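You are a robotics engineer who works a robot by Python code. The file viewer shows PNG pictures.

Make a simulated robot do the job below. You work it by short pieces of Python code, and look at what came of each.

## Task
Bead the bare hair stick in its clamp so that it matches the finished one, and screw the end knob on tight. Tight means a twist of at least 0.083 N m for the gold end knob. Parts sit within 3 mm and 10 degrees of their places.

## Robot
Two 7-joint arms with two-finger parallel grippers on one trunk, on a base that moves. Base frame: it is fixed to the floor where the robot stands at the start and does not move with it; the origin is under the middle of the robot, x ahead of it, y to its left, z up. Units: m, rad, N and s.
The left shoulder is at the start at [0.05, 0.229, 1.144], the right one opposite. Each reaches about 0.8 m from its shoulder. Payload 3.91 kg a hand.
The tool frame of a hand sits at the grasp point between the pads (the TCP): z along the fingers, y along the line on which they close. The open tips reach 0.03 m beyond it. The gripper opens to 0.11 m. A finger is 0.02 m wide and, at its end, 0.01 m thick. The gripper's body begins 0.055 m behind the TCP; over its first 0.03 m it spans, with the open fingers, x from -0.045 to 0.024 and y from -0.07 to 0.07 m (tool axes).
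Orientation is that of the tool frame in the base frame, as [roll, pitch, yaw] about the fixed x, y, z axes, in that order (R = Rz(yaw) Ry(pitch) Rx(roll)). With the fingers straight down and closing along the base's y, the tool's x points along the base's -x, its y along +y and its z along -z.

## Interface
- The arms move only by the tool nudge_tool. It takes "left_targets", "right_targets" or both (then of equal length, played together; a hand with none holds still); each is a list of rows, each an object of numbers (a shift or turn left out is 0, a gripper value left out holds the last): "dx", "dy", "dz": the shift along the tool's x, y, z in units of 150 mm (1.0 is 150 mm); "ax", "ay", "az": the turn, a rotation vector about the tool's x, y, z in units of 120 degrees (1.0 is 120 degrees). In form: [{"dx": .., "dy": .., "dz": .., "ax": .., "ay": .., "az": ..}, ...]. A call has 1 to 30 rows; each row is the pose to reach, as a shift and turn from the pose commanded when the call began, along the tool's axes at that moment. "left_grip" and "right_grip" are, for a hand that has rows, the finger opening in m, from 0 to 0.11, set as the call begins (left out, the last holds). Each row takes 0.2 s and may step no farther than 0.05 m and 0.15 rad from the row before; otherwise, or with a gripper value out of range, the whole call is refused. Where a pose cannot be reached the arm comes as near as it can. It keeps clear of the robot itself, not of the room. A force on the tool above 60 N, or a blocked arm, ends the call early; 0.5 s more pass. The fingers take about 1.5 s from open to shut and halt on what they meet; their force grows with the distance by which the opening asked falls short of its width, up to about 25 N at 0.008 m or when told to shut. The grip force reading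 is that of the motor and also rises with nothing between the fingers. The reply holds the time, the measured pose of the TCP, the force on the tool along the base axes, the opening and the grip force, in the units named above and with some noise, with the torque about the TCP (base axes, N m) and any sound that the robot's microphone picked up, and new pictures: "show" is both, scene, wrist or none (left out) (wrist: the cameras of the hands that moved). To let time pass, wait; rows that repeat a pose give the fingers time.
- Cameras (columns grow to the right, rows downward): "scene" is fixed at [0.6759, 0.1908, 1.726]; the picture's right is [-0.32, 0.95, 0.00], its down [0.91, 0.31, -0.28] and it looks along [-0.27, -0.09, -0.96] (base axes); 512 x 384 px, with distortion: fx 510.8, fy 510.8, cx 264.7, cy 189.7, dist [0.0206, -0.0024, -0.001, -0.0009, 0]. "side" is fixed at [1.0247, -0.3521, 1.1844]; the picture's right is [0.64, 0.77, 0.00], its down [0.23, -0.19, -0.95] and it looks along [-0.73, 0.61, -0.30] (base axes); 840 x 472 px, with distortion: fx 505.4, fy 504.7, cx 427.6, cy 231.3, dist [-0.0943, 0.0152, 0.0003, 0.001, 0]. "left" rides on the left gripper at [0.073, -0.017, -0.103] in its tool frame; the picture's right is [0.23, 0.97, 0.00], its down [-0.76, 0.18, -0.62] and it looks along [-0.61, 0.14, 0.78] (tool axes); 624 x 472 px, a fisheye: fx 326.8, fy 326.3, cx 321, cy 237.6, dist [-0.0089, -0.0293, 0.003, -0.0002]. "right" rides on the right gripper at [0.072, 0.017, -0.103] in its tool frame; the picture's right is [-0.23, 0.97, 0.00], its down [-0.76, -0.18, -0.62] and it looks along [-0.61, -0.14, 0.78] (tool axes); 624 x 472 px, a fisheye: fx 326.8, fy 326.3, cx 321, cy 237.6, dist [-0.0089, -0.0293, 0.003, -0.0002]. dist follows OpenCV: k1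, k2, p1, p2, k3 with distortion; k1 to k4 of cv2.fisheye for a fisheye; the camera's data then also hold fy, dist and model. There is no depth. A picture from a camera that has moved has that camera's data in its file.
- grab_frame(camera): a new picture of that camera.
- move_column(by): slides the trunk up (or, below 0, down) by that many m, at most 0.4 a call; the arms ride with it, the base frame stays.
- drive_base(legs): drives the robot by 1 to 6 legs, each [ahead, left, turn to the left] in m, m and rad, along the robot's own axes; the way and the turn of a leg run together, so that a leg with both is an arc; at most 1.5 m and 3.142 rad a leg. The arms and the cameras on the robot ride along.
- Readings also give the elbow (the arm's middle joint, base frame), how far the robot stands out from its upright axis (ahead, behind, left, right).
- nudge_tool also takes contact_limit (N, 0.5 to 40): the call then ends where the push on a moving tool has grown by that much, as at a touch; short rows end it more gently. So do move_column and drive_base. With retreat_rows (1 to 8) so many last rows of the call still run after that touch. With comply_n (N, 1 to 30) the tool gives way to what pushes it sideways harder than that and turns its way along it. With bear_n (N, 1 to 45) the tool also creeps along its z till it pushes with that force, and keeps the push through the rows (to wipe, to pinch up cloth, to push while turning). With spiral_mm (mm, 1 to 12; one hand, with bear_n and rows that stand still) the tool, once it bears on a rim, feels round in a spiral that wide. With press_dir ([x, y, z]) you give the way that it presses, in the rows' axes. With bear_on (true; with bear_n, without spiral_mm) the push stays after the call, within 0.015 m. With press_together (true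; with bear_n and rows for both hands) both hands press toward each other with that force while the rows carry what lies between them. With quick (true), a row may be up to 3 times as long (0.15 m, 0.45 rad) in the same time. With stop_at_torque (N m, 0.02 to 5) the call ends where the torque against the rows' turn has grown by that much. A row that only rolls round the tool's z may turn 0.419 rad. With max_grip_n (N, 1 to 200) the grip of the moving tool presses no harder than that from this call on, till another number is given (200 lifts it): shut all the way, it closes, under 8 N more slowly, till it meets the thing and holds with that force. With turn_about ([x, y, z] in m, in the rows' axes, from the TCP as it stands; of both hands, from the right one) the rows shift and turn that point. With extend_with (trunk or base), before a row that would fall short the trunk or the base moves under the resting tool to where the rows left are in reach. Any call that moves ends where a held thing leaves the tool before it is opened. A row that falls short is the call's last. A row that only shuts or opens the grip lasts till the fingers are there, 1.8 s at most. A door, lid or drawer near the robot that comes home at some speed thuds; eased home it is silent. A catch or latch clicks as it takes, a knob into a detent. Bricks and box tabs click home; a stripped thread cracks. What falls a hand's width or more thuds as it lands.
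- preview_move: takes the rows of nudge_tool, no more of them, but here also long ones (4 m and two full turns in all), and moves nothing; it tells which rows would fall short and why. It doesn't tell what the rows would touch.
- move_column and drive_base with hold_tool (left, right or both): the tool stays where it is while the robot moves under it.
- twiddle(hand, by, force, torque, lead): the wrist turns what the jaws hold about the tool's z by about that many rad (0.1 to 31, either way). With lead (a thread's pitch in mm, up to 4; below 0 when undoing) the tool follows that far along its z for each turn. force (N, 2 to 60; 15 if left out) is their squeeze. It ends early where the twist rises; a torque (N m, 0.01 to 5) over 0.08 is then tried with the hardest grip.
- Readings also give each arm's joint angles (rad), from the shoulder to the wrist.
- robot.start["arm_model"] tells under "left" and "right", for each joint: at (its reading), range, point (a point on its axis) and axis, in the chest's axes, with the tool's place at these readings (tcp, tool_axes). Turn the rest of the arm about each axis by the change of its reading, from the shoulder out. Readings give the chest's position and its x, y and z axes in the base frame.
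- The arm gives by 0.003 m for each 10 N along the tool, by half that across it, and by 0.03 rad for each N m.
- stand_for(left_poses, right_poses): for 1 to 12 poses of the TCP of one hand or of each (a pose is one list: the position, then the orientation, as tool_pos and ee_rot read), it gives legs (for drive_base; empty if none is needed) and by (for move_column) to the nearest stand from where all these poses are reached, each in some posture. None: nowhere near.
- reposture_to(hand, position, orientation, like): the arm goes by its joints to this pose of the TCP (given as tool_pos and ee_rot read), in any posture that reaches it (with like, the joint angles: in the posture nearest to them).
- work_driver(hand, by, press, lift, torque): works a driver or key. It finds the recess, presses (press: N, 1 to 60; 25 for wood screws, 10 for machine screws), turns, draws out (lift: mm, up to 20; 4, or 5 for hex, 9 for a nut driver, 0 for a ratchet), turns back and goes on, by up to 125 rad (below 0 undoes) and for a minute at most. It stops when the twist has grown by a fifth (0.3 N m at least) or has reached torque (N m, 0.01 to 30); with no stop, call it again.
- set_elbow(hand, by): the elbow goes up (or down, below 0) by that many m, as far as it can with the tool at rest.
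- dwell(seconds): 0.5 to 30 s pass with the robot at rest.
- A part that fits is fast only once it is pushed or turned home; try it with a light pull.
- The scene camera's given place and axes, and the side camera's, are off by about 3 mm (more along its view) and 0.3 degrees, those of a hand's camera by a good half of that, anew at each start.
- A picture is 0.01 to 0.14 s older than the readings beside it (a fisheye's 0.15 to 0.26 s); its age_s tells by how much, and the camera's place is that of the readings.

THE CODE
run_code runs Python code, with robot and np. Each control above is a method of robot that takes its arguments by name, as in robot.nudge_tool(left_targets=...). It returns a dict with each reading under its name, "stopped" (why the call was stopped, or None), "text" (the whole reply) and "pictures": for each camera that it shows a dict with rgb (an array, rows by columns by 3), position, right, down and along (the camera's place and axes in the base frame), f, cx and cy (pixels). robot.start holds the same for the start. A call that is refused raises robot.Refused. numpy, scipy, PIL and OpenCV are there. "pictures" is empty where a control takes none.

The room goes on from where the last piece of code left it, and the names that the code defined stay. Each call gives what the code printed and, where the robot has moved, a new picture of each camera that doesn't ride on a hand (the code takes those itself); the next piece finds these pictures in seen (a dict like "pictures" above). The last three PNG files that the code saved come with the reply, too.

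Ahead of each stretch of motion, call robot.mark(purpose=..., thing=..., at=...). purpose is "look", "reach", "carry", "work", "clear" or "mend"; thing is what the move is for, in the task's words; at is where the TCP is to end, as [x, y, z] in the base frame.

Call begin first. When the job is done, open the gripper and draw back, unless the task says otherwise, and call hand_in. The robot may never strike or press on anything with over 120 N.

Request:
begin()

```text
The code runs in /workdir/runs/start0.
t: 0.0
left_tool_pos: [0.3713, 0.2526, 1.1447]
left_ee_rot: [-3.141, 0.0, -3.14]
left_wrist_force: [0.8, -1.0, -0.3]
left_moment: [0.01, 0.01, 0.0]
left_finger_gap: 0.1101
left_grasp_force: 0.1
left_joint angles: [-0.361, 2.314, 0.709, 1.958, 2.286, -1.497, 0.759]
left_elbow: [0.1428, 0.4463, 1.3426]
right_tool_pos: [0.409, -0.0741, 1.1945]
right_ee_rot: [-3.14, 0.0, -3.141]
right_wrist_force: [-0.4, -0.4, -1.0]
right_moment: [0.02, -0.01, 0.03]
right_finger_gap: 0.1102
right_grasp_force: 0.1
right_joint angles: [1.923, 0.389, -1.244, 1.569, -1.211, 2.011, -1.827]
right_elbow: [0.3253, -0.3295, 1.2501]
trunk travel left (down, up): [-0.364, 0.139]
robot x, y, heading: [-0.0012, 0.0018, -0.002]
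stands out: [0.455, 0.295, 0.523, 0.397]
chest position: [0.0, 0.0003, 1.1426]
chest axes: [[1.0, 0.0, 0.0], [0.0, 1.0, 0.0], [0.0, 0.0, 1.0]]
at 0 s; pictures: scene, side
```

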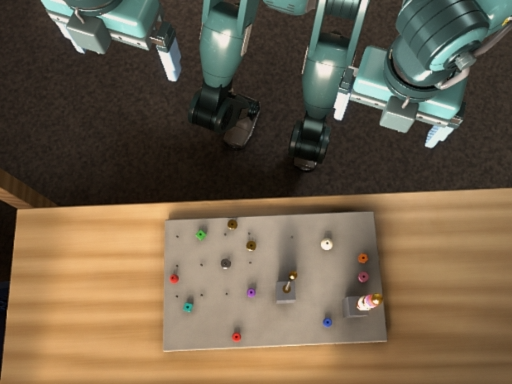

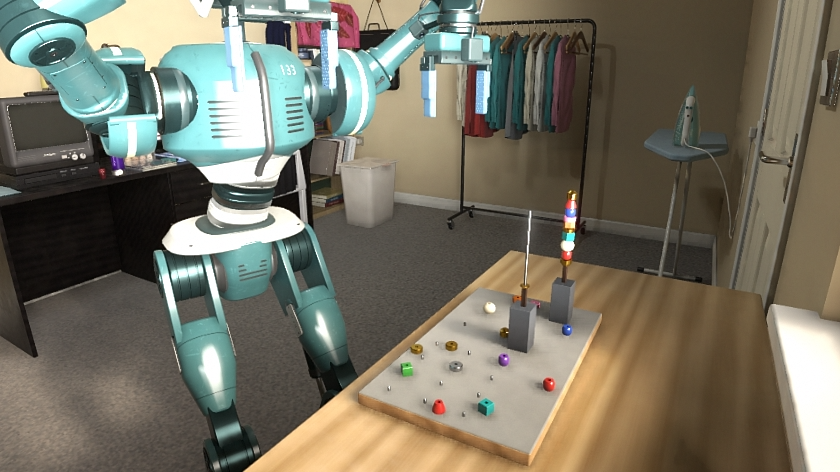

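```python
from PIL import Image
import cv2, json
print(robot.start.keys())
print(robot.start['arm_model'])
P={}
for c in ['scene','side','left','right']:
    r=robot.grab_frame(camera=c)
    print(r.keys())
    p=r['pictures'][c] if 'pictures' in r else r
    P[c]=p
    print(c,{k:v for k,v in p.items() if k!='rgb'})
def crop(img,box,s,name):
    x0,y0,x1,y1=box
    im=Image.fromarray(np.asarray(img).astype(np.uint8)[y0:y1,x0:x1]).resize(((x1-x0)*s,(y1-y0)*s),Image.BICUBIC)
    im.save(name); return im
crop(P['side']['rgb'],(350,180,630,470),4,'a.png')
crop(P['left']['rgb'],(0,0,624,472),2,'b.png')
crop(P['right']['rgb'],(0,0,624,472),2,'c.png')
```

```text
dict_keys(['stopped', 'text', 't', 'left_tool_pos', 'left_ee_rot', 'left_wrist_force', 'left_moment', 'left_finger_gap', 'left_grasp_force', 'left_joint angles', 'left_elbow', 'right_tool_pos', 'right_ee_rot', 'right_wrist_force', 'right_moment', 'right_finger_gap', 'right_grasp_force', 'right_joint angles', 'right_elbow', 'trunk travel left (down, up)', 'robot x, y, heading', 'stands out', 'chest position', 'chest axes', 'pictures', 'arm_model'])
{'left': {'at': [-0.36111, 2.31431, 0.7086, 1.95826, 2.28586, -1.49732, 0.75939], 'range': [[-1.15192, 2.96706], [-0.40143, 2.56563], [-2.56563, 2.56563], [0.03491, 2.51327], [-2.86234, 2.86234], [-2.00713, 2.00713], [-3.00197, 3.00197]], 'point': [[0.05, 0.1646, 0.0], [0.05, 0.229, 0.0], [0.0722, 0.2975, 0.0589], [0.1417, 0.4484, 0.1999], [0.2223, 0.3928, 0.206], [0.37, 0.2529, 0.1912], [0.37, 0.2529, 0.1362]], 'axis': [[0.0, -1.0, 0.0], [0.9355, 0.0, -0.3533], [-0.2391, -0.7361, -0.6332], [0.4113, 0.514, -0.7528], [-0.724, 0.686, 0.0728], [-0.6878, -0.7259, -0.0004], [-0.0007, 0.0001, 1.0]], 'slides': [False, False, False, False, False, False, False], 'tcp': [0.3701, 0.2529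, 0.0012], 'tool_axes': [[-1.0, -0.0009, -0.0007], [-0.0009, 1.0, -0.0001], [0.0007, -0.0001, -1.0]]}, 'right': {'at': [1.92248, 0.38991, -1.24477, 1.56905, -1.21178, 2.00992, -1.82666], 'range': [[-1.15192, 2.96706], [-0.40143, 2.56563], [-2.56563, 2.56563], [0.03491, 2.51327], [-2.86234, 2.86234], [-2.00713, 2.00713], [-3.00197, 3.00197]], 'point': [[0.05, -0.1646, 0.0], [0.05, -0.229, 0.0], [0.1308, -0.2644, 0.0296], [0.3237, -0.3293, 0.1073], [0.3631, -0.2529, 0.1545], [0.4098, -0.0743, 0.2412], [0.4098, -0.0743, 0.1862]], 'axis': [[0.0, -1.0, 0.0], [0.3445, 0.0, -0.9388], [0.8683, -0.3802, 0.3187], [-0.4407, -0.2962, 0.8474], [0.2292, 0.8756, 0.4252], [-0.9674, 0.2532, 0.0001], [-0.0001, 0.0, -1.0]], 'slides': [False, False, False, False, False, False, False], 'tcp': [0.4098, -0.0743, 0.0512], 'tool_axes': [[-1.0, 0.0001, 0.0001], [0.0001, 1.0, 0.0], [-0.0001, 0.0, -1.0]]}}
dict_keys(['stopped', 'text', 'taken', 'pictures'])
scene {'position': array([0.6759, 0.1908, 1.726 ]), 'right': array([-0.3224,  0.9466,  0.    ]), 'down': array([ 0.9078,  0.3091, -0.2834]), 'along': array([-0.2683, -0.0914, -0.959 ]), 'f': 510.8, 'cx': 264.7, 'cy': 189.7, 'fy': 510.8, 'dist': array([ 0.0206, -0.0024, -0.001 , -0.0009,  0.    ]), 'model': 'radial', 'age_s': 0.014}
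dict_keys(['stopped', 'text', 'taken', 'pictures'])
side {'position': array([ 1.0247, -0.3521,  1.1844]), 'right': array([0.6374, 0.7705, 0.    ]), 'down': array([ 0.2344, -0.1939, -0.9526]), 'along': array([-0.734 ,  0.6072, -0.3042]), 'f': 505.4, 'cx': 427.6, 'cy': 231.3, 'fy': 504.7, 'dist': array([-0.0943,  0.0152,  0.0003,  0.001 ,  0.    ]), 'model': 'radial', 'age_s': 0.025}
dict_keys(['stopped', 'text', 'taken', 'pictures'])
left {'position': array([0.2977, 0.2353, 1.2484]), 'right': array([-2.287e-01,  9.735e-01,  8.000e-04]), 'down': array([0.7599, 0.178 , 0.6251]), 'along': array([ 0.6084,  0.1435, -0.7805]), 'f': 326.8, 'cx': 321.0, 'cy': 237.6, 'fy': 326.3, 'dist': array([-0.0089, -0.0293,  0.003 , -0.0002]), 'model': 'fisheye', 'age_s': 0.18}
dict_keys(['stopped', 'text', 'taken', 'pictures'])
right {'position': array([ 0.338 , -0.0584,  1.2973]), 'right': array([2.276e-01, 9.737e-01, 6.000e-04]), 'down': array([ 0.7616, -0.1784,  0.6229]), 'along': array([ 0.6067, -0.1413, -0.7822]), 'f': 326.8, 'cx': 321.0, 'cy': 237.6, 'fy': 326.3, 'dist': array([-0.0089, -0.0293,  0.003 , -0.0002]), 'model': 'fisheye', 'age_s': 0.162}
at 0 s; pictures: a.png, b.png, c.png
```

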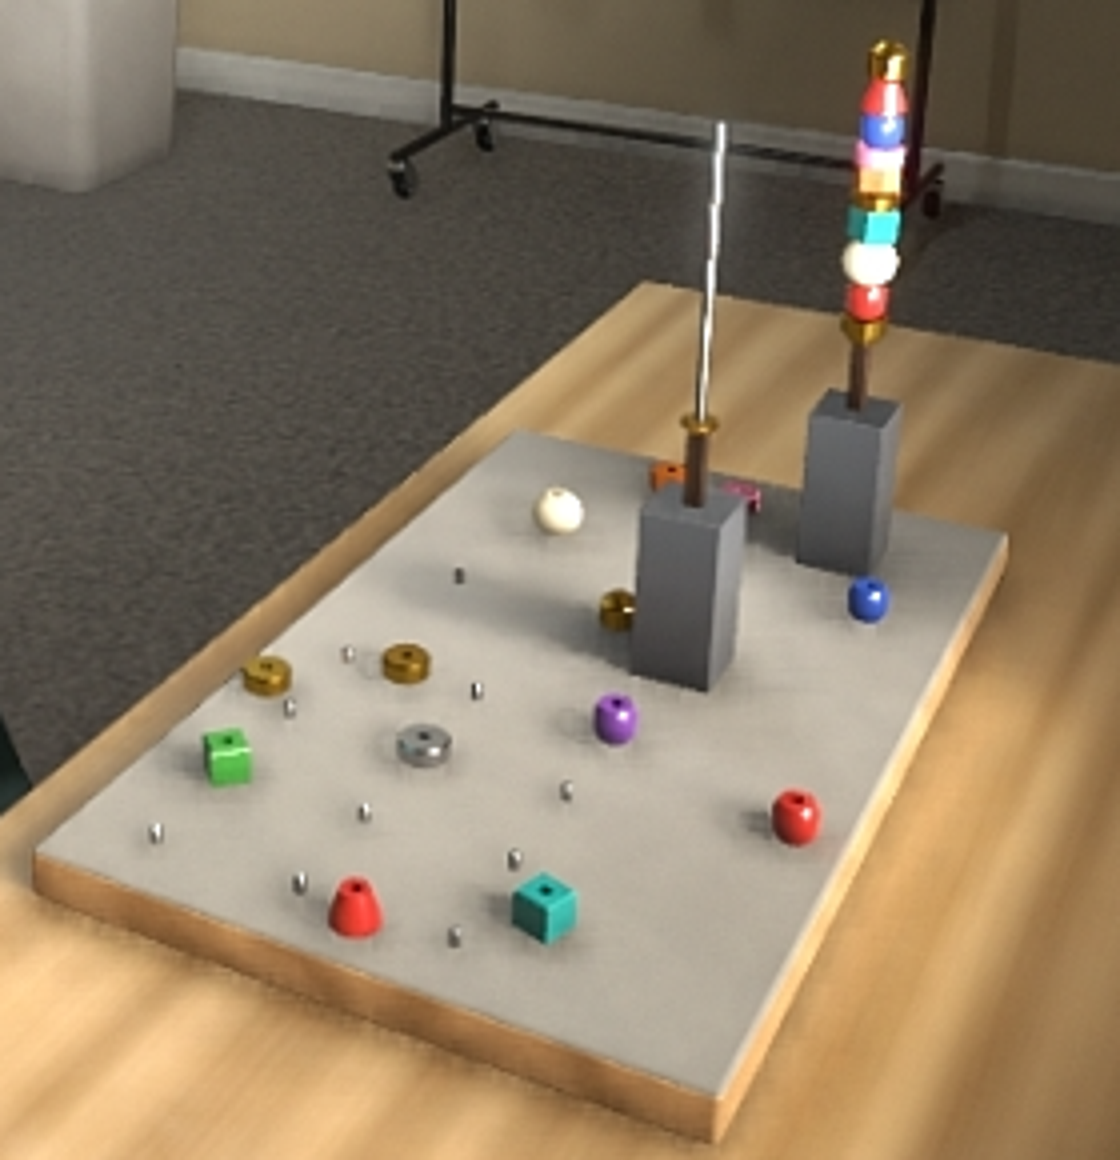

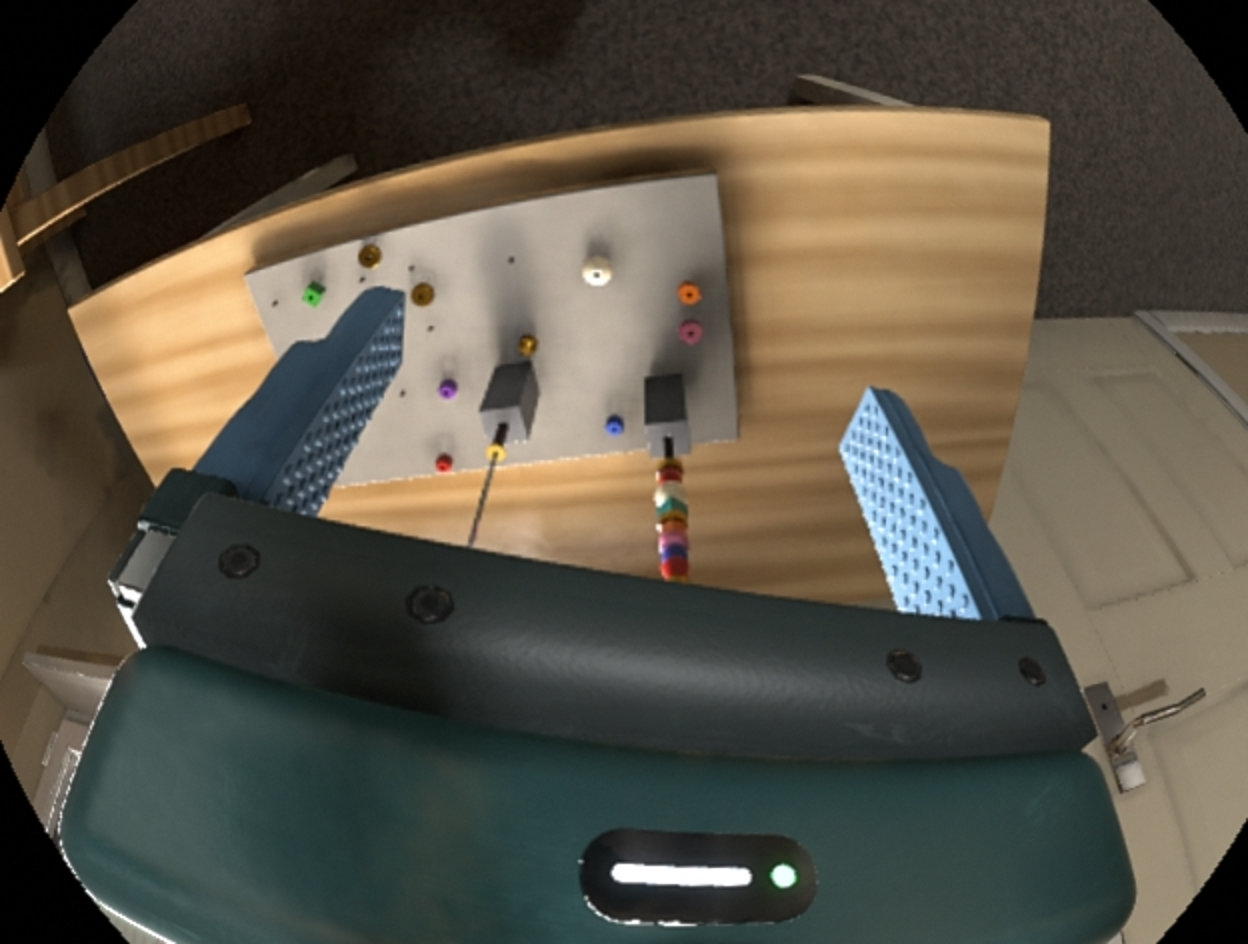

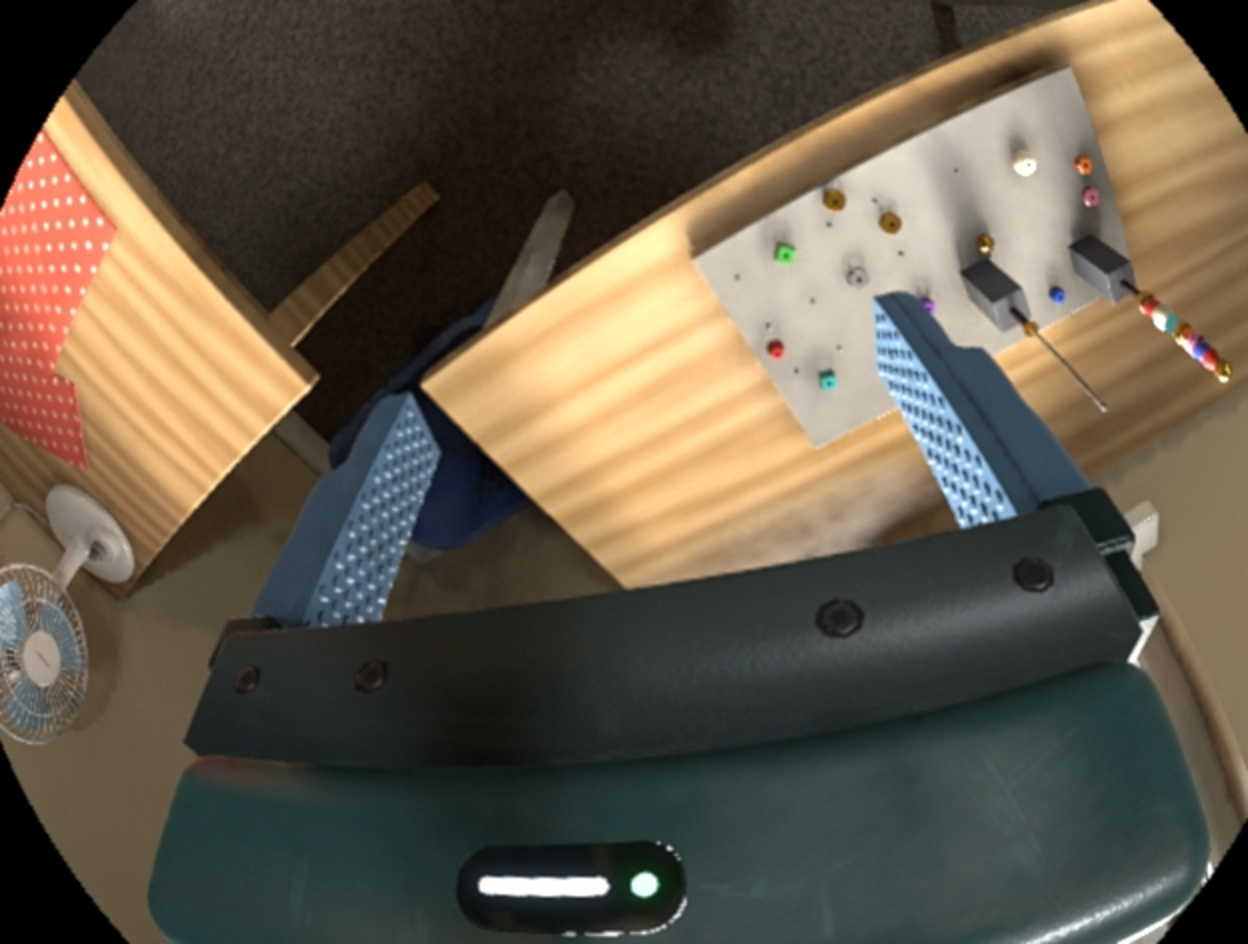

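```python
def avg(c,n=8):
    ps=[robot.grab_frame(camera=c)['pictures'][c] for _ in range(n)]
    p=dict(ps[-1]); p['rgb']=np.mean([q['rgb'].astype(float) for q in ps],0)
    for k in ['position','right','down','along']:
        p[k]=np.mean([q[k] for q in ps],0)
    return p
P0={c:avg(c,8) for c in ['scene','side','left','right']}
def crop(img,box,s,name=None):
    x0,y0,x1,y1=box
    im=Image.fromarray(np.clip(np.asarray(img),0,255).astype(np.uint8)[y0:y1,x0:x1]).resize(((x1-x0)*s,(y1-y0)*s),Image.LANCZOS)
    if name: im.save(name)
    return im
def hcat(ims,name):
    W=sum(i.width for i in ims);H=max(i.height for i in ims)
    o=Image.new('RGB',(W,H));x=0
    for i in ims:o.paste(i,(x,0));x+=i.width
    o.save(name)
hcat([crop(P0['side']['rgb'],(545,184,595,284),10),crop(P0['left']['rgb'],(315,215,360,300),10),crop(P0['right']['rgb'],(560,135,624,200),8)],'a.png')
crop(P0['scene']['rgb'],(155,200,395,360),6,'b.png')
crop(P0['side']['rgb'],(390,280,590,430),7,'c.png')
print(P0['left']['position'],P0['right']['position'])
```

```text
[0.2977 0.2353 1.2484] [ 0.338  -0.0584  1.2973]
at 0 s; pictures: a.png, b.png, c.png
```

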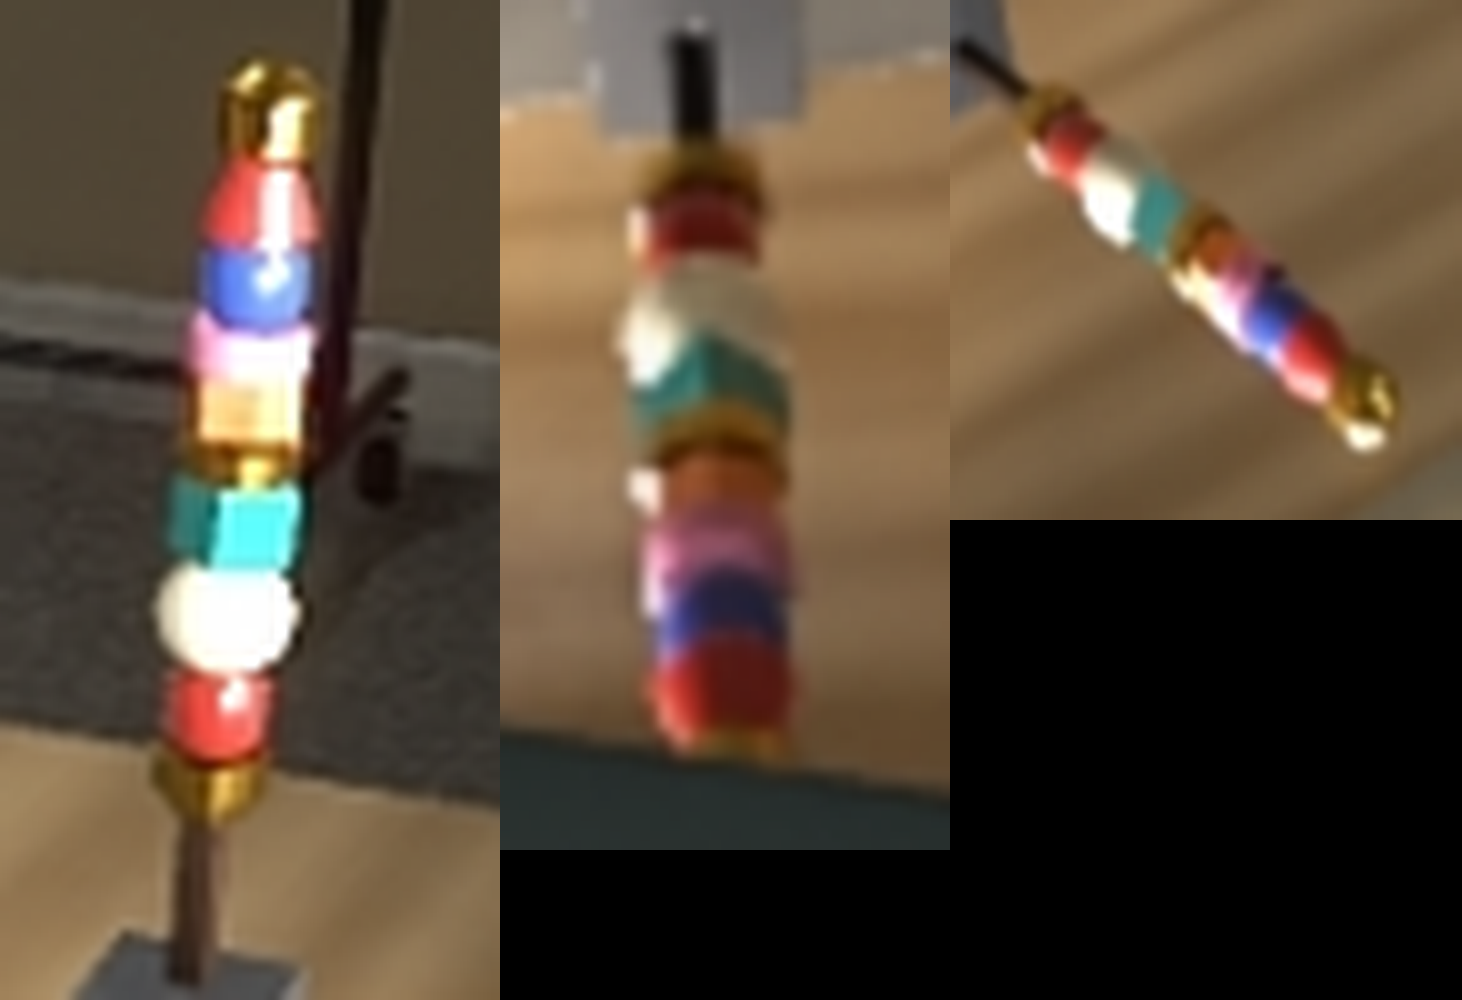

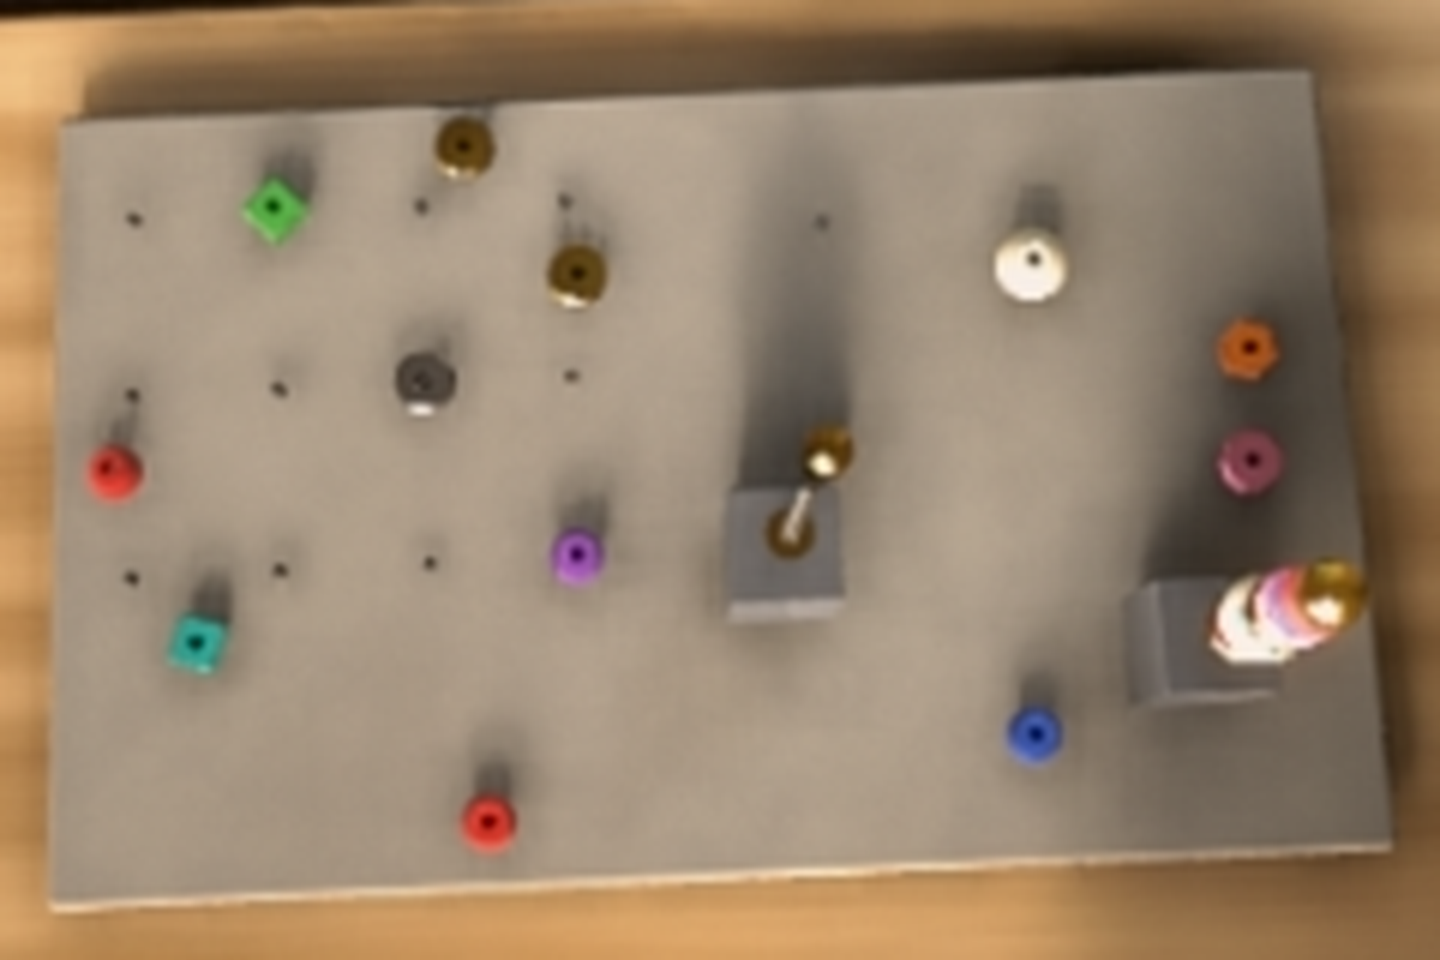

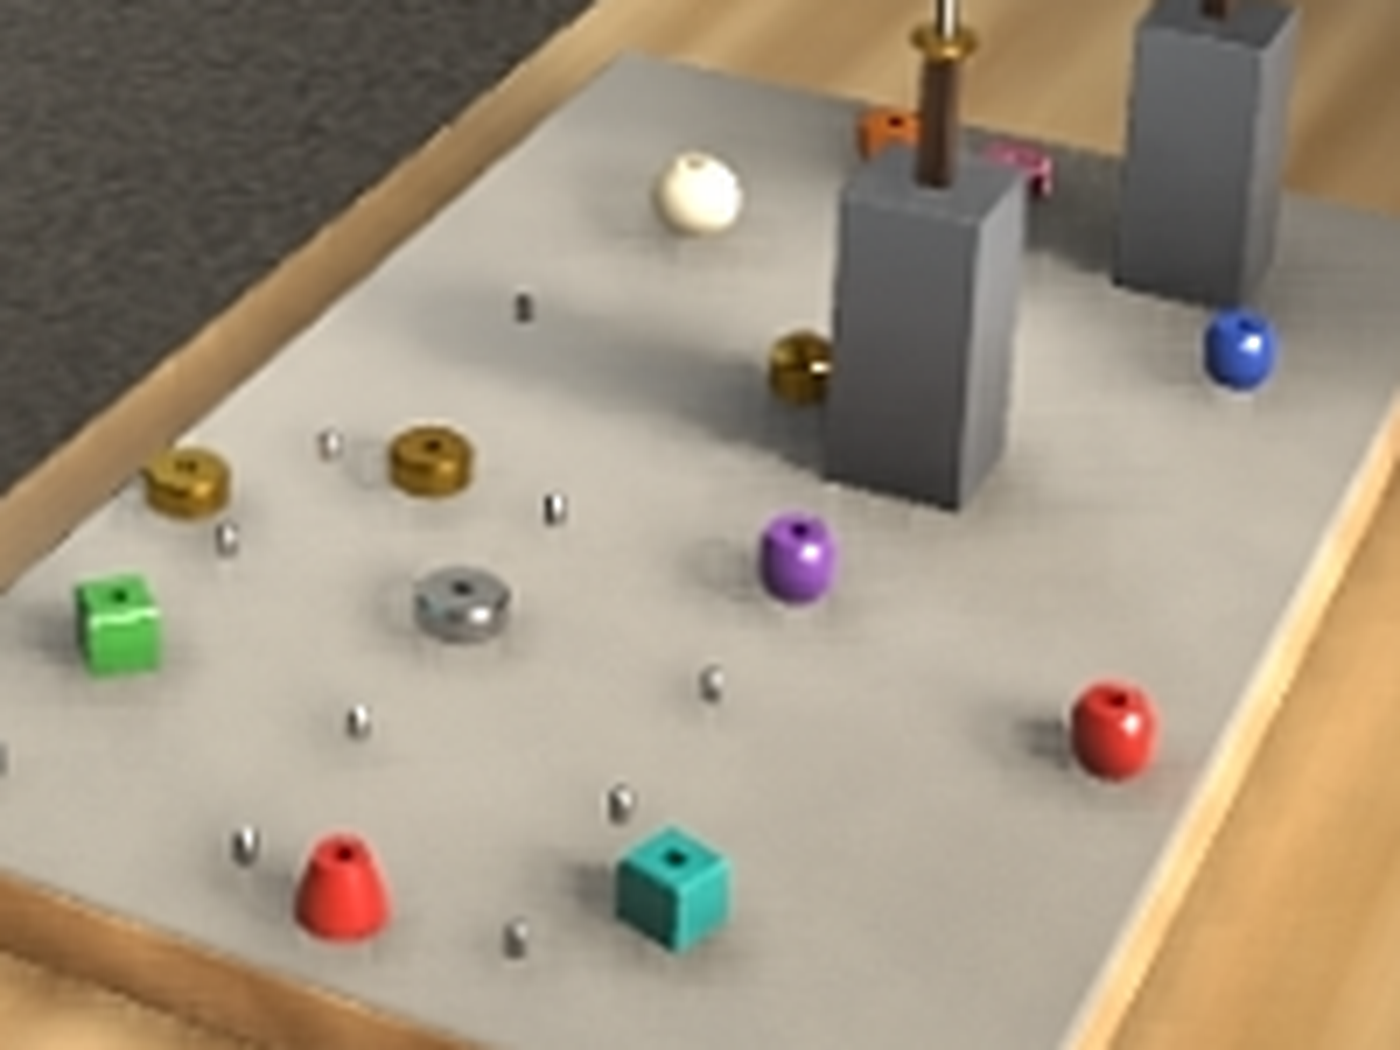

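```python
from scipy.spatial.transform import Rotation as Rot
from scipy.optimize import least_squares
def camR(p):
    M=np.array([p['right'],p['down'],p['along']]).T
    U,_,Vt=np.linalg.svd(M); return U@Vt
def Kof(p): return np.array([[p['f'],0,p['cx']],[0,p['fy'],p['cy']],[0,0,1.]])
def projc(p,Xc):
    Xc=np.atleast_2d(Xc).astype(float)
    x=Xc[:,0]/Xc[:,2];y=Xc[:,1]/Xc[:,2];d=p['dist']
    if p['model']=='fisheye':
        r=np.hypot(Xc[:,0],Xc[:,1]);th=np.arctan2(r,Xc[:,2])
        td=th*(1+d[0]*th**2+d[1]*th**4+d[2]*th**6+d[3]*th**8)
        xd=td*Xc[:,0]/r;yd=td*Xc[:,1]/r
    else:
        r2=x*x+y*y;k=1+d[0]*r2+d[1]*r2**2+d[4]*r2**3
        xd=x*k+2*d[2]*x*y+d[3]*(r2+2*x*x);yd=y*k+d[2]*(r2+2*y*y)+2*d[3]*x*y
    return np.c_[p['f']*xd+p['cx'],p['fy']*yd+p['cy']]
def proj(p,X):
    return projc(p,(np.atleast_2d(X)-p['position'])@camR(p))
def ray(p,uv):
    uv=np.array(uv,float).reshape(1,1,2)
    if p['model']=='fisheye': n=cv2.fisheye.undistortPoints(uv,Kof(p),p['dist'])
    else: n=cv2.undistortPoints(uv,Kof(p),p['dist'])
    d=camR(p)@np.r_[n.ravel(),1];return d/np.linalg.norm(d)
def tri(obs):
    A=np.zeros((3,3));b=np.zeros(3)
    for p,uv in obs:
        d=ray(p,uv);M=np.eye(3)-np.outer(d,d);A+=M;b+=M@p['position']
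    X=np.linalg.solve(A,b)
    return X,[np.round(proj(p,X)[0]-uv,1) for p,uv in obs]
def onz(p,uv,z):
    d=ray(p,uv);return p['position']+d*(z-p['position'][2])/d[2]
np.set_printoptions(precision=4,suppress=True,linewidth=160)
crop(P0['left']['rgb'],(120,80,380,290),6,'a.png')
crop(P0['right']['rgb'],(340,25,624,230),5,'b.png')
crop(P0['side']['rgb'],(500,184,600,360),7,'c.png')
```

```text
at 0 s; pictures: a.png, b.png, c.png
```

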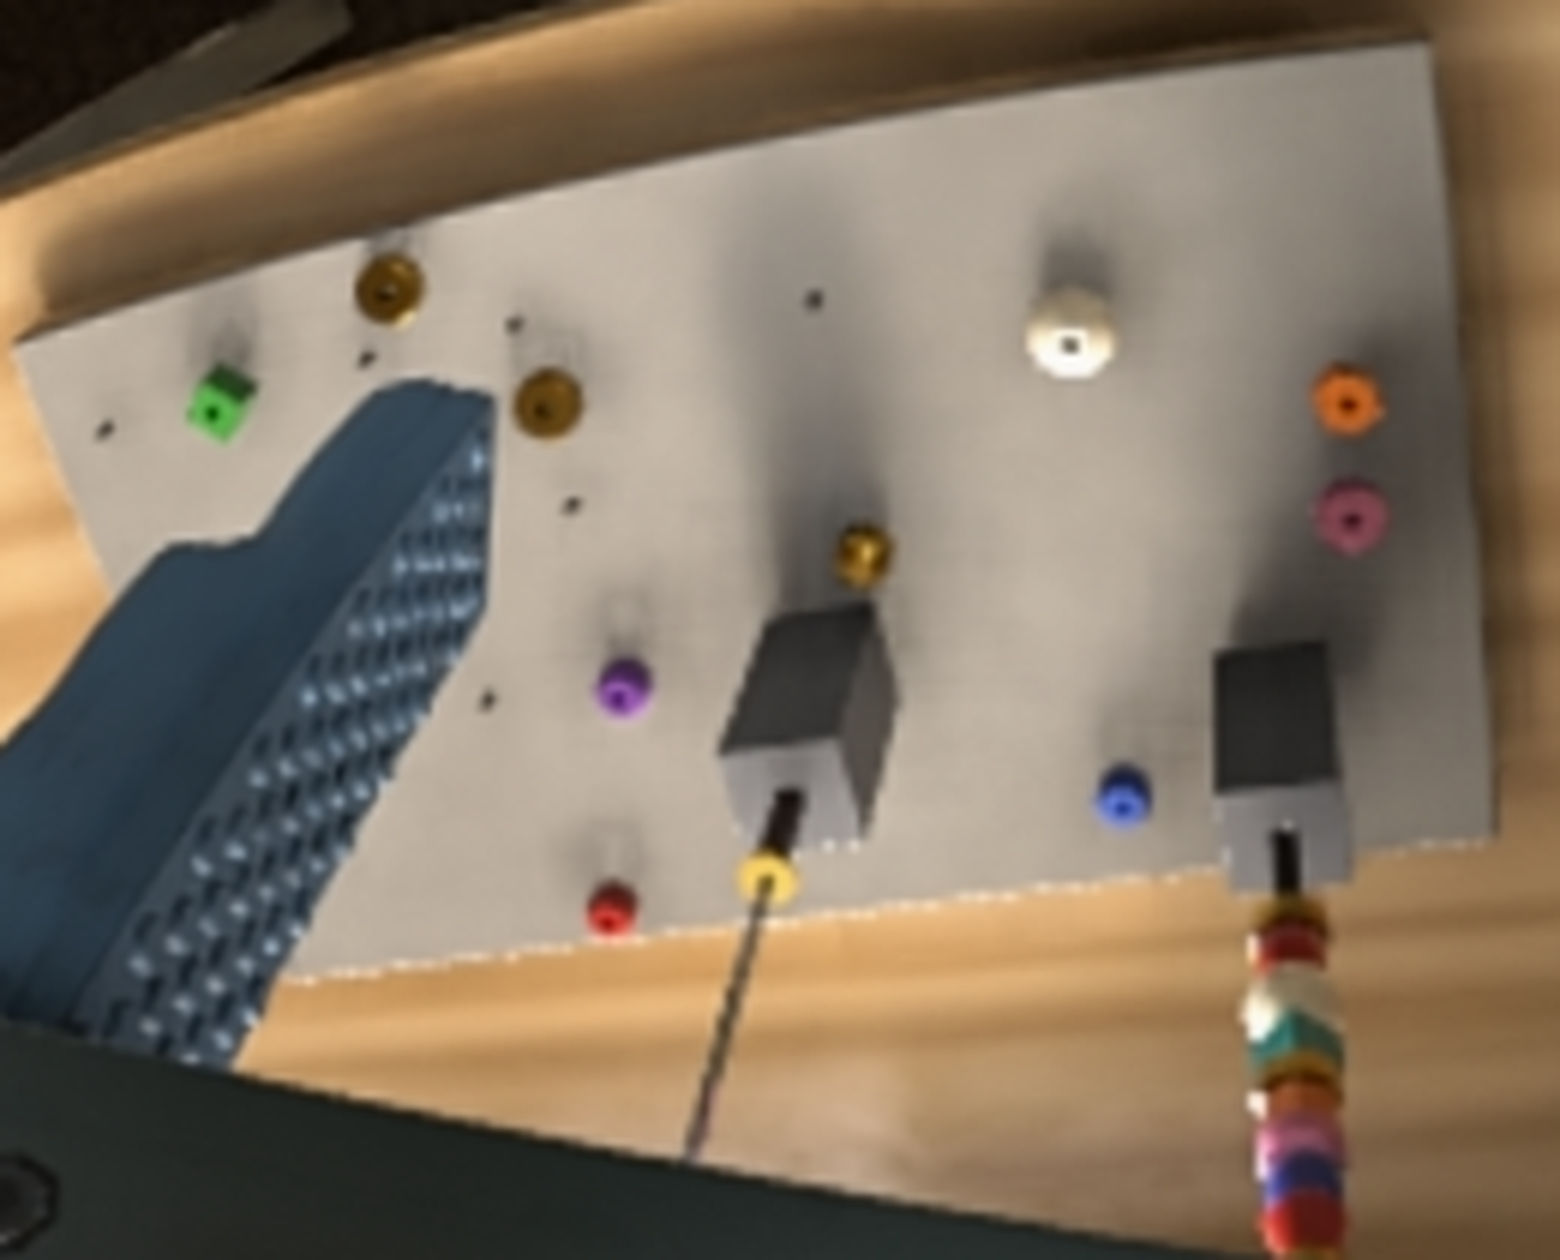

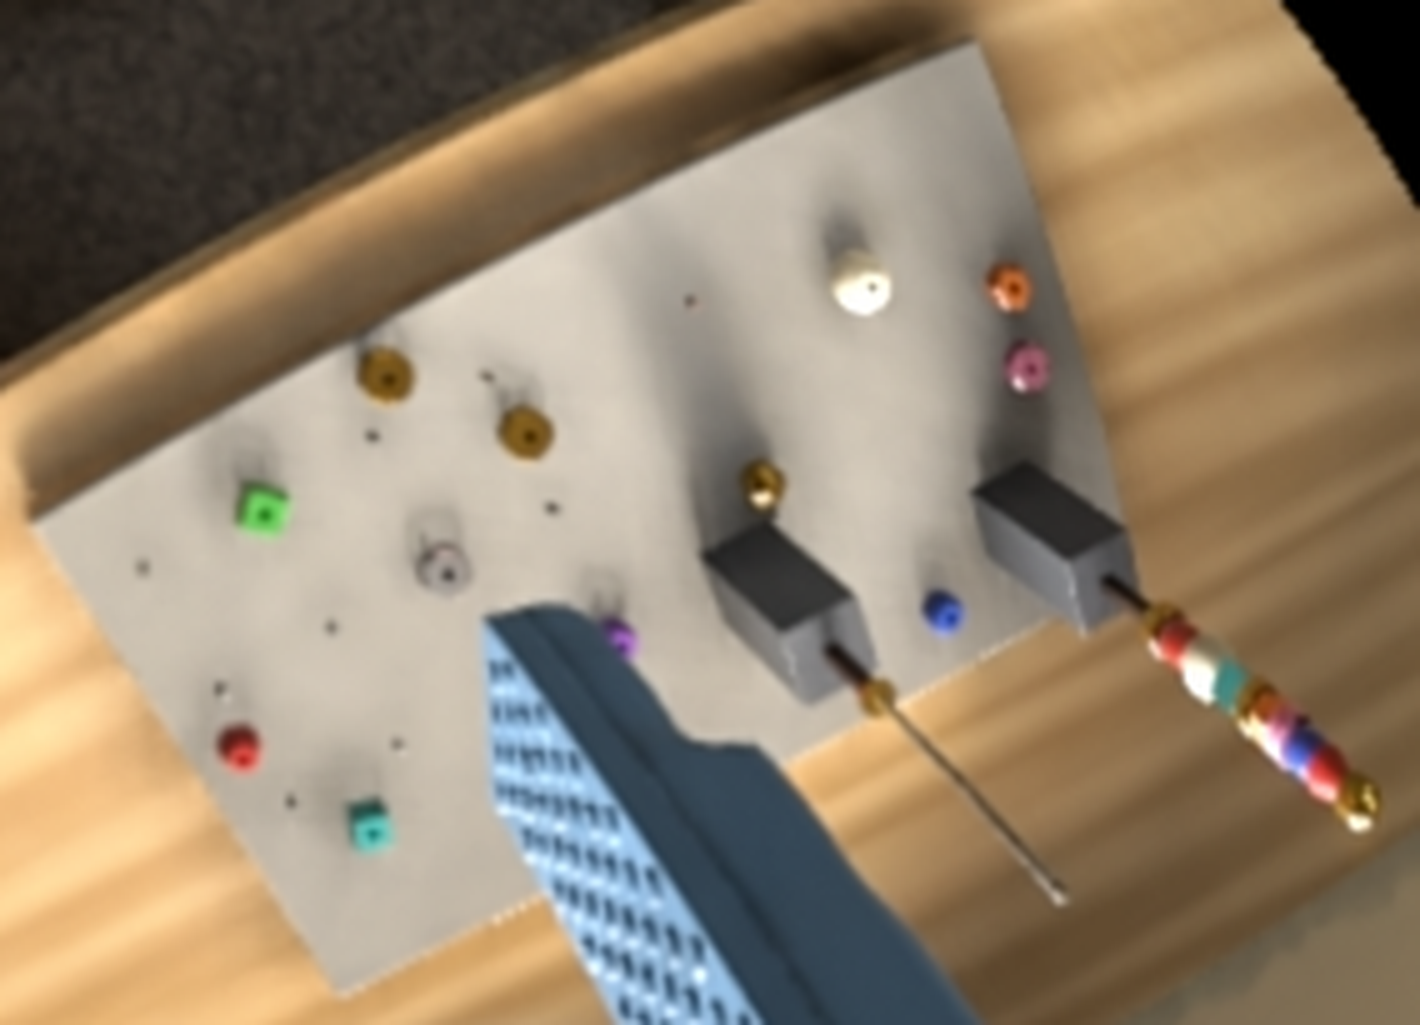

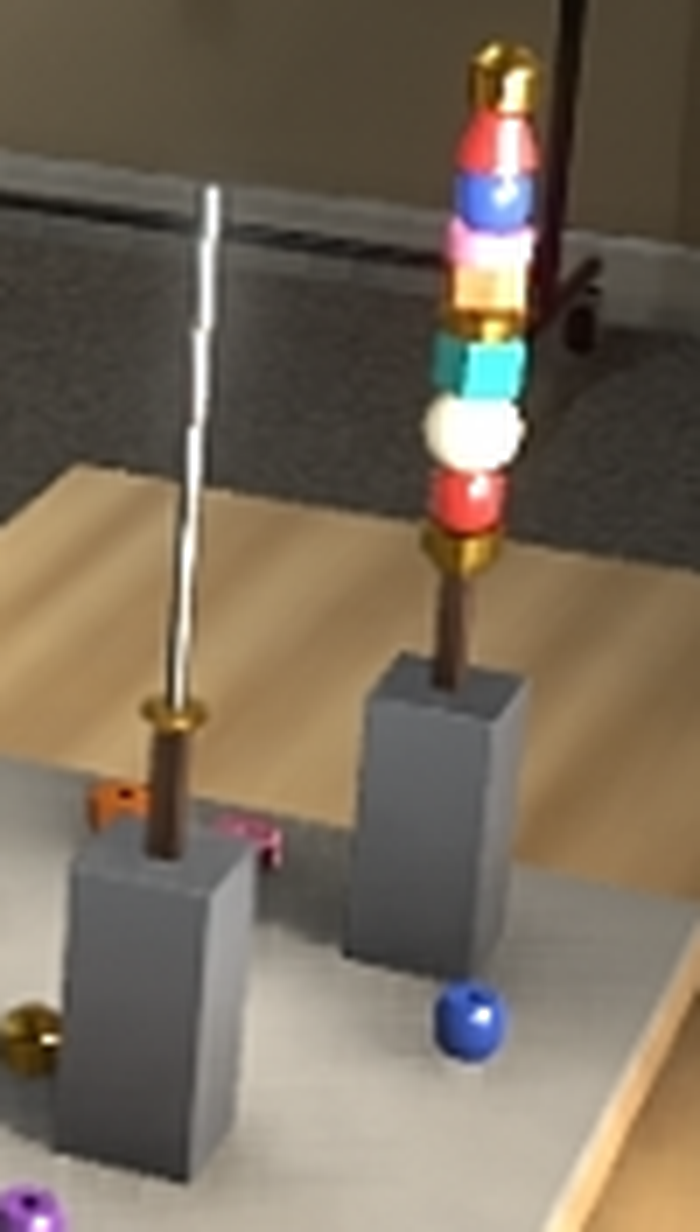

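```python
def U(x0,y0,s): return lambda x,y:(x0+x/s-0.5,y0+y/s-0.5)
sc=U(155,200,6);sd=U(390,280,7);lf=U(120,80,6);rt=U(340,25,5);sd2=U(500,184,7);sd4=U(350,180,4)
O={
'goldA':dict(scene=sc(463,145),side=sd(187,466),left=lf(386,291),right=rt(389,379)),
'goldB':dict(scene=sc(577,273),side=sd(432,446),left=lf(544,408),right=rt(530,436)),
'green':dict(scene=sc(273,206),side=sd(118,596),left=lf(212,413),right=rt(265,514)),
'silver':dict(scene=sc(423,379),side=sd(463,588),right=rt(447,573)),
'purple':dict(scene=sc(577,554),side=sd(799,529),left=lf(618,697)),
'red':dict(scene=sc(488,822),side=sd(1117,699),left=lf(607,920)),
'teal':dict(scene=sc(195,642),side=sd(675,858),right=rt(373,833)),
'cone':dict(scene=sc(107,467),side=sd(344,853),right=rt(242,756)),
'white':dict(scene=sc(1034,259),side=sd(696,163),left=lf(1070,344),right=rt(872,287)),
'orange':dict(scene=sc(1250,347),side=sd(896,122),left=lf(1348,403),right=rt(1014,288)),
'pink':dict(scene=sc(1253,460),left=lf(1352,520),right=rt(1031,369)),
'blue':dict(scene=sc(1036,734),side=sd(1245,325),left=lf(1123,805),right=rt(949,615)),
'collar':dict(scene=sc(790,535),side=sd2(175,712),left=lf(768,880),right=rt(879,697)),
'tip':dict(side=sd2(212,186),right=rt(1064,903)),
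'c1':dict(scene=sc(62,123),side=sd4(35,850),left=lf(14,347),right=rt(30,521)),
'c2':dict(scene=sc(1310,71),side=sd(626,50),left=lf(1427,42),right=rt(977,40)),
'c3':dict(scene=sc(1391,843),side=sd4(1008,535),left=lf(1496,838)),
'c4':dict(scene=sc(51,903),side=sd4(719,1099),right=rt(341,995)),
'knob':dict(scene=sc(828,453),side=sd(803,368),left=lf(863,554),right=rt(763,485)),
'knobF':dict(scene=sc(1333,594),side=sd2(505,78),right=rt(1357,802)),
'k1':dict(scene=sc(731,487),side=sd2(75,868),left=lf(720,752),right=rt(785,632)),
'k2':dict(scene=sc(729,604),side=sd2(208,895),right=rt(806,703)),
'k3':dict(scene=sc(843,599),side=sd2(258,843),left=lf(863,843),right=rt(877,666)),
'pinK':dict(scene=sc(822,222),side=sd(523,307),left=lf(814,299),right=rt(690,301)),
'pin1':dict(scene=sc(572,376),side=sd(555,508),left=lf(572,505),right=rt(552,508)),
'pin2':dict(scene=sc(421,207),side=sd(227,539),left=lf(367,358),right=rt(373,436)),
}
for k,o in O.items():
    print(k,*tri([(P0[c],np.array(uv)) for c,uv in o.items()]))
def adj(p,d):
    q=dict(p);R=camR(p)@Rot.from_rotvec(d[3:6]).as_matrix()
    q['position']=p['position']+camR(p)@d[:3];q['right'],q['down'],q['along']=R.T;return q
cams=['scene','side','left','right'];names=list(O)
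X0=np.array([tri([(P0[c],np.array(uv)) for c,uv in O[k].items()])[0] for k in names])
sig={'scene':[.002,.002,.004]+[.0035]*3,'side':[.002,.002,.004]+[.0035]*3,'left':[.0012]*3+[.002]*3,'right':[.0012]*3+[.002]*3}
def res(v):
    D=v[:24].reshape(4,6);X=v[24:].reshape(-1,3);r=[]
    Q={c:adj(P0[c],D[i]) for i,c in enumerate(cams)}
    for j,k in enumerate(names):
        for c,uv in O[k].items(): r+=list((proj(Q[c],X[j])[0]-uv)/0.3)
    for i,c in enumerate(cams): r+=list(D[i]/sig[c])
    zs=[X[names.index(k),2] for k in ['c1','c2','c3','c4']]
    r+=list((zs-np.mean(zs))/0.0002)
    r+=list((X[names.index('tip'),:2]-X[names.index('collar'),:2])/0.0003)
    return np.array(r)
s=least_squares(res,np.r_[np.zeros(24),X0.ravel()],x_scale=0.001)
D0=s.x[:24].reshape(4,6);print(D0,np.sqrt(np.mean(s.fun**2)))
W={k:s.x[24:].reshape(-1,3)[j] for j,k in enumerate(names)}
for k in W:print(k,W[k])
Q0={c:adj(P0[c],D0[i]) for i,c in enumerate(cams)}
```

```text
goldA [0.4946 0.0639 0.7861] [array([ 0.2, -0.7]), array([-0.1,  0.1]), array([0.7, 0.5]), array([-0.5,  0.4])]
goldB [0.5215 0.1109 0.7859] [array([ 0.1, -0.7]), array([-0.1, -0. ]), array([0.9, 0.4]), array([-0.7,  0.6])]
green [0.5333 0.0153 0.7925] [array([ 0. , -0.6]), array([-0.3, -0.1]), array([1. , 0.1]), array([-0.4,  0.8])]
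silver [0.5679 0.0778 0.7855] [array([ 0.5, -0.5]), array([0. , 0.3]), array([-0.2,  0.6])]
purple [0.6037 0.1388 0.7923] [array([-0.4, -0.5]), array([-0.1,  0.2]), array([0.6, 0.4])]
red [0.6849 0.1395 0.7923] [array([-0.5, -0.5]), array([-0.2,  0.2]), array([0.6, 0.4])]
teal [0.6639 0.0411 0.7913] [array([ 0.5, -0.5]), array([0.2, 0.3]), array([-0.2,  0.5])]
cone [ 0.6238 -0.0031  0.79  ] [array([ 0.6, -0.7]), array([-0.3,  0.7]), array([0.2, 0.8])]
white [0.474  0.2433 0.7961] [array([ 0.1, -0.6]), array([ 0.1, -0.1]), array([0.7, 0.2]), array([-0.6,  0.4])]
orange [0.4774 0.315  0.7872] [array([ 0.3, -0.2]), array([-0.3, -0.2]), array([0.7, 0.3]), array([-0.7,  0.4])]
pink [0.5099 0.3248 0.7864] [array([ 0.1, -0.5]), array([0.6, 0.3]), array([-0.5,  0.3])]
blue [0.6089 0.2853 0.7909] [array([ 0.2, -0.5]), array([-0.4,  0. ]), array([0.9, 0.1]), array([-0.5,  0.8])]
collar [0.5867 0.1974 0.8812] [array([ 0. , -0.6]), array([ 0.3, -0.4]), array([ 1. , -0.3]), array([-0.8,  0.7])]
tip [0.5871 0.1978 0.9966] [array([ 0.2, -0.2]), array([-0.2, -0.2])]
c1 [ 0.527  -0.0606  0.7772] [array([ 0. , -0.8]), array([-0. ,  0.1]), array([ 0.7, -0.3]), array([-0.1,  1.1])]
c2 [0.3832 0.3104 0.7773] [array([ 0.4, -0.7]), array([ 0.1, -0.3]), array([0.8, 0.4]), array([-1. ,  0.5])]
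c3 [0.605  0.3956 0.7761] [array([0. , 0.2]), array([-0.1, -0.1]), array([-0. , -0.1])]
c4 [0.7479 0.0258 0.7752] [array([ 0.4, -0.3]), array([0.3, 0.1]), array([-0.3,  0.2])]
knob [0.5492 0.2013 0.7849] [array([-0.1, -0.7]), array([ 0.3, -0.1]), array([0.8, 0.4]), array([-0.6,  0.2])]
knobF [0.5713 0.3209 0.9974] [array([ 0.2, -0.3]), array([ 0.2, -0.1]), array([-0.3,  0.1])]
k1 [0.5768 0.1781 0.8473] [array([0.1, 0.1]), array([-0.4, -0.6]), array([ 1., -0.]), array([-0.9,  0.4])]
k2 [0.6058 0.1887 0.8471] [array([ 0.9, -0.9]), array([0.3, 0.3]), array([-0.5,  0.9])]
k3 [0.5954 0.2172 0.8474] [array([-0.1, -0.5]), array([-0.1, -0.3]), array([ 1.1, -0.5]), array([-0.5,  1.1])]
pinK [0.4806 0.1775 0.7804] [array([ 0. , -0.7]), array([-0. ,  0.1]), array([0.7, 0.1]), array([-0.3,  0.7])]
pin1 [0.5514 0.1194 0.7807] [array([ 0. , -0.8]), array([-0.2,  0.1]), array([0.9, 0.2]), array([-0.4,  0.8])]
pin2 [0.5163 0.0573 0.7808] [array([ 0.2, -0.8]), array([-0.1,  0.1]), array([0.8, 0.1]), array([-0.4,  0.9])]
[[-0.0009 -0.0011 -0.0014  0.0005  0.0012  0.001 ]
 [-0.0009 -0.0008  0.0001  0.0001  0.0005 -0.0019]
 [ 0.0007  0.0001  0.0007 -0.0005  0.0005 -0.0003]
 [-0.0002  0.0001  0.0002 -0.0032 -0.0001 -0.0015]] 0.6320082718877142
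goldA [0.4945 0.0639 0.7871]
goldB [0.5214 0.1108 0.787 ]
green [0.5333 0.0153 0.7935]
silver [0.5679 0.0771 0.7873]
purple [0.6029 0.1393 0.7932]
red [0.6841 0.14   0.7933]
teal [0.6637 0.0404 0.7932]
cone [ 0.6238 -0.0035  0.7921]
white [0.4739 0.2431 0.7972]
orange [0.4773 0.3147 0.7883]
pink [0.5099 0.3247 0.7869]
blue [0.6087 0.2851 0.7921]
collar [0.5866 0.1971 0.8822]
tip [0.5867 0.197  0.9979]
c1 [ 0.527  -0.0606  0.7779]
c2 [0.3832 0.3102 0.7779]
c3 [0.6043 0.3957 0.7778]
c4 [0.7477 0.0249 0.7777]
knob [0.549  0.2012 0.786 ]
knobF [0.5709 0.3202 0.9985]
k1 [0.5766 0.178  0.8482]
k2 [0.6056 0.1878 0.8488]
k3 [0.5952 0.217  0.8485]
pinK [0.4805 0.1774 0.7815]
pin1 [0.5513 0.1194 0.7818]
pin2 [0.5163 0.0573 0.7819]
at 0 s; pictures: none, as the robot has not moved
```

```python
from PIL import ImageDraw
def Rm(e): return Rot.from_euler('xyz',e).as_matrix()
def overlay(p,box,s,segs=[],pts=[],name=None,gamma=1):
    img=255*(np.clip(p['rgb'],0,255)/255.)**gamma
    im=crop(img,box,s);d=ImageDraw.Draw(im)
    f=lambda uv:((uv[0]+.5-box[0])*s,(uv[1]+.5-box[1])*s)
    for L,col in segs:
        d.line([f(u) for u in proj(p,np.array(L))],fill=col,width=1)
    for X,col in pts:
        x,y=f(proj(p,X)[0]);d.line([(x-5,y),(x+5,y)],fill=col);d.line([(x,y-5),(x,y+5)],fill=col)
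    if name: im.save(name)
    return im
S=robot.start
def boxsegs(h):
    T=np.array(S[h+'_tool_pos']);R=Rm(S[h+'_ee_rot']);segs=[]
    for z in [-.055,-.085]:
        segs.append(([T+R@[x,y,z] for x,y in [(-.045,-.07),(.024,-.07),(.024,.07),(-.045,.07),(-.045,-.07)]],'red'))
    for z in [-.135,-.19]:
        segs.append(([T+R@[.045*np.cos(a),.045*np.sin(a),z] for a in np.linspace(0,2*np.pi,30)],'yellow'))
    segs.append(([T+R@[0,0,.03],T+R@[0,0,-.19]],'lime'))
    return segs
overlay(Q0['side'],(330,0,560,130),6,boxsegs('left'),name='a.png')
overlay(Q0['scene'],(310,0,512,170),6,boxsegs('left'),name='b.png')
hcat([overlay(Q0['side'],(180,0,370,110),4,boxsegs('right')),overlay(Q0['scene'],(20,0,210,100),4,boxsegs('right'))],'c.png')
```

```text
at 0 s; pictures: a.png, b.png, c.png
```

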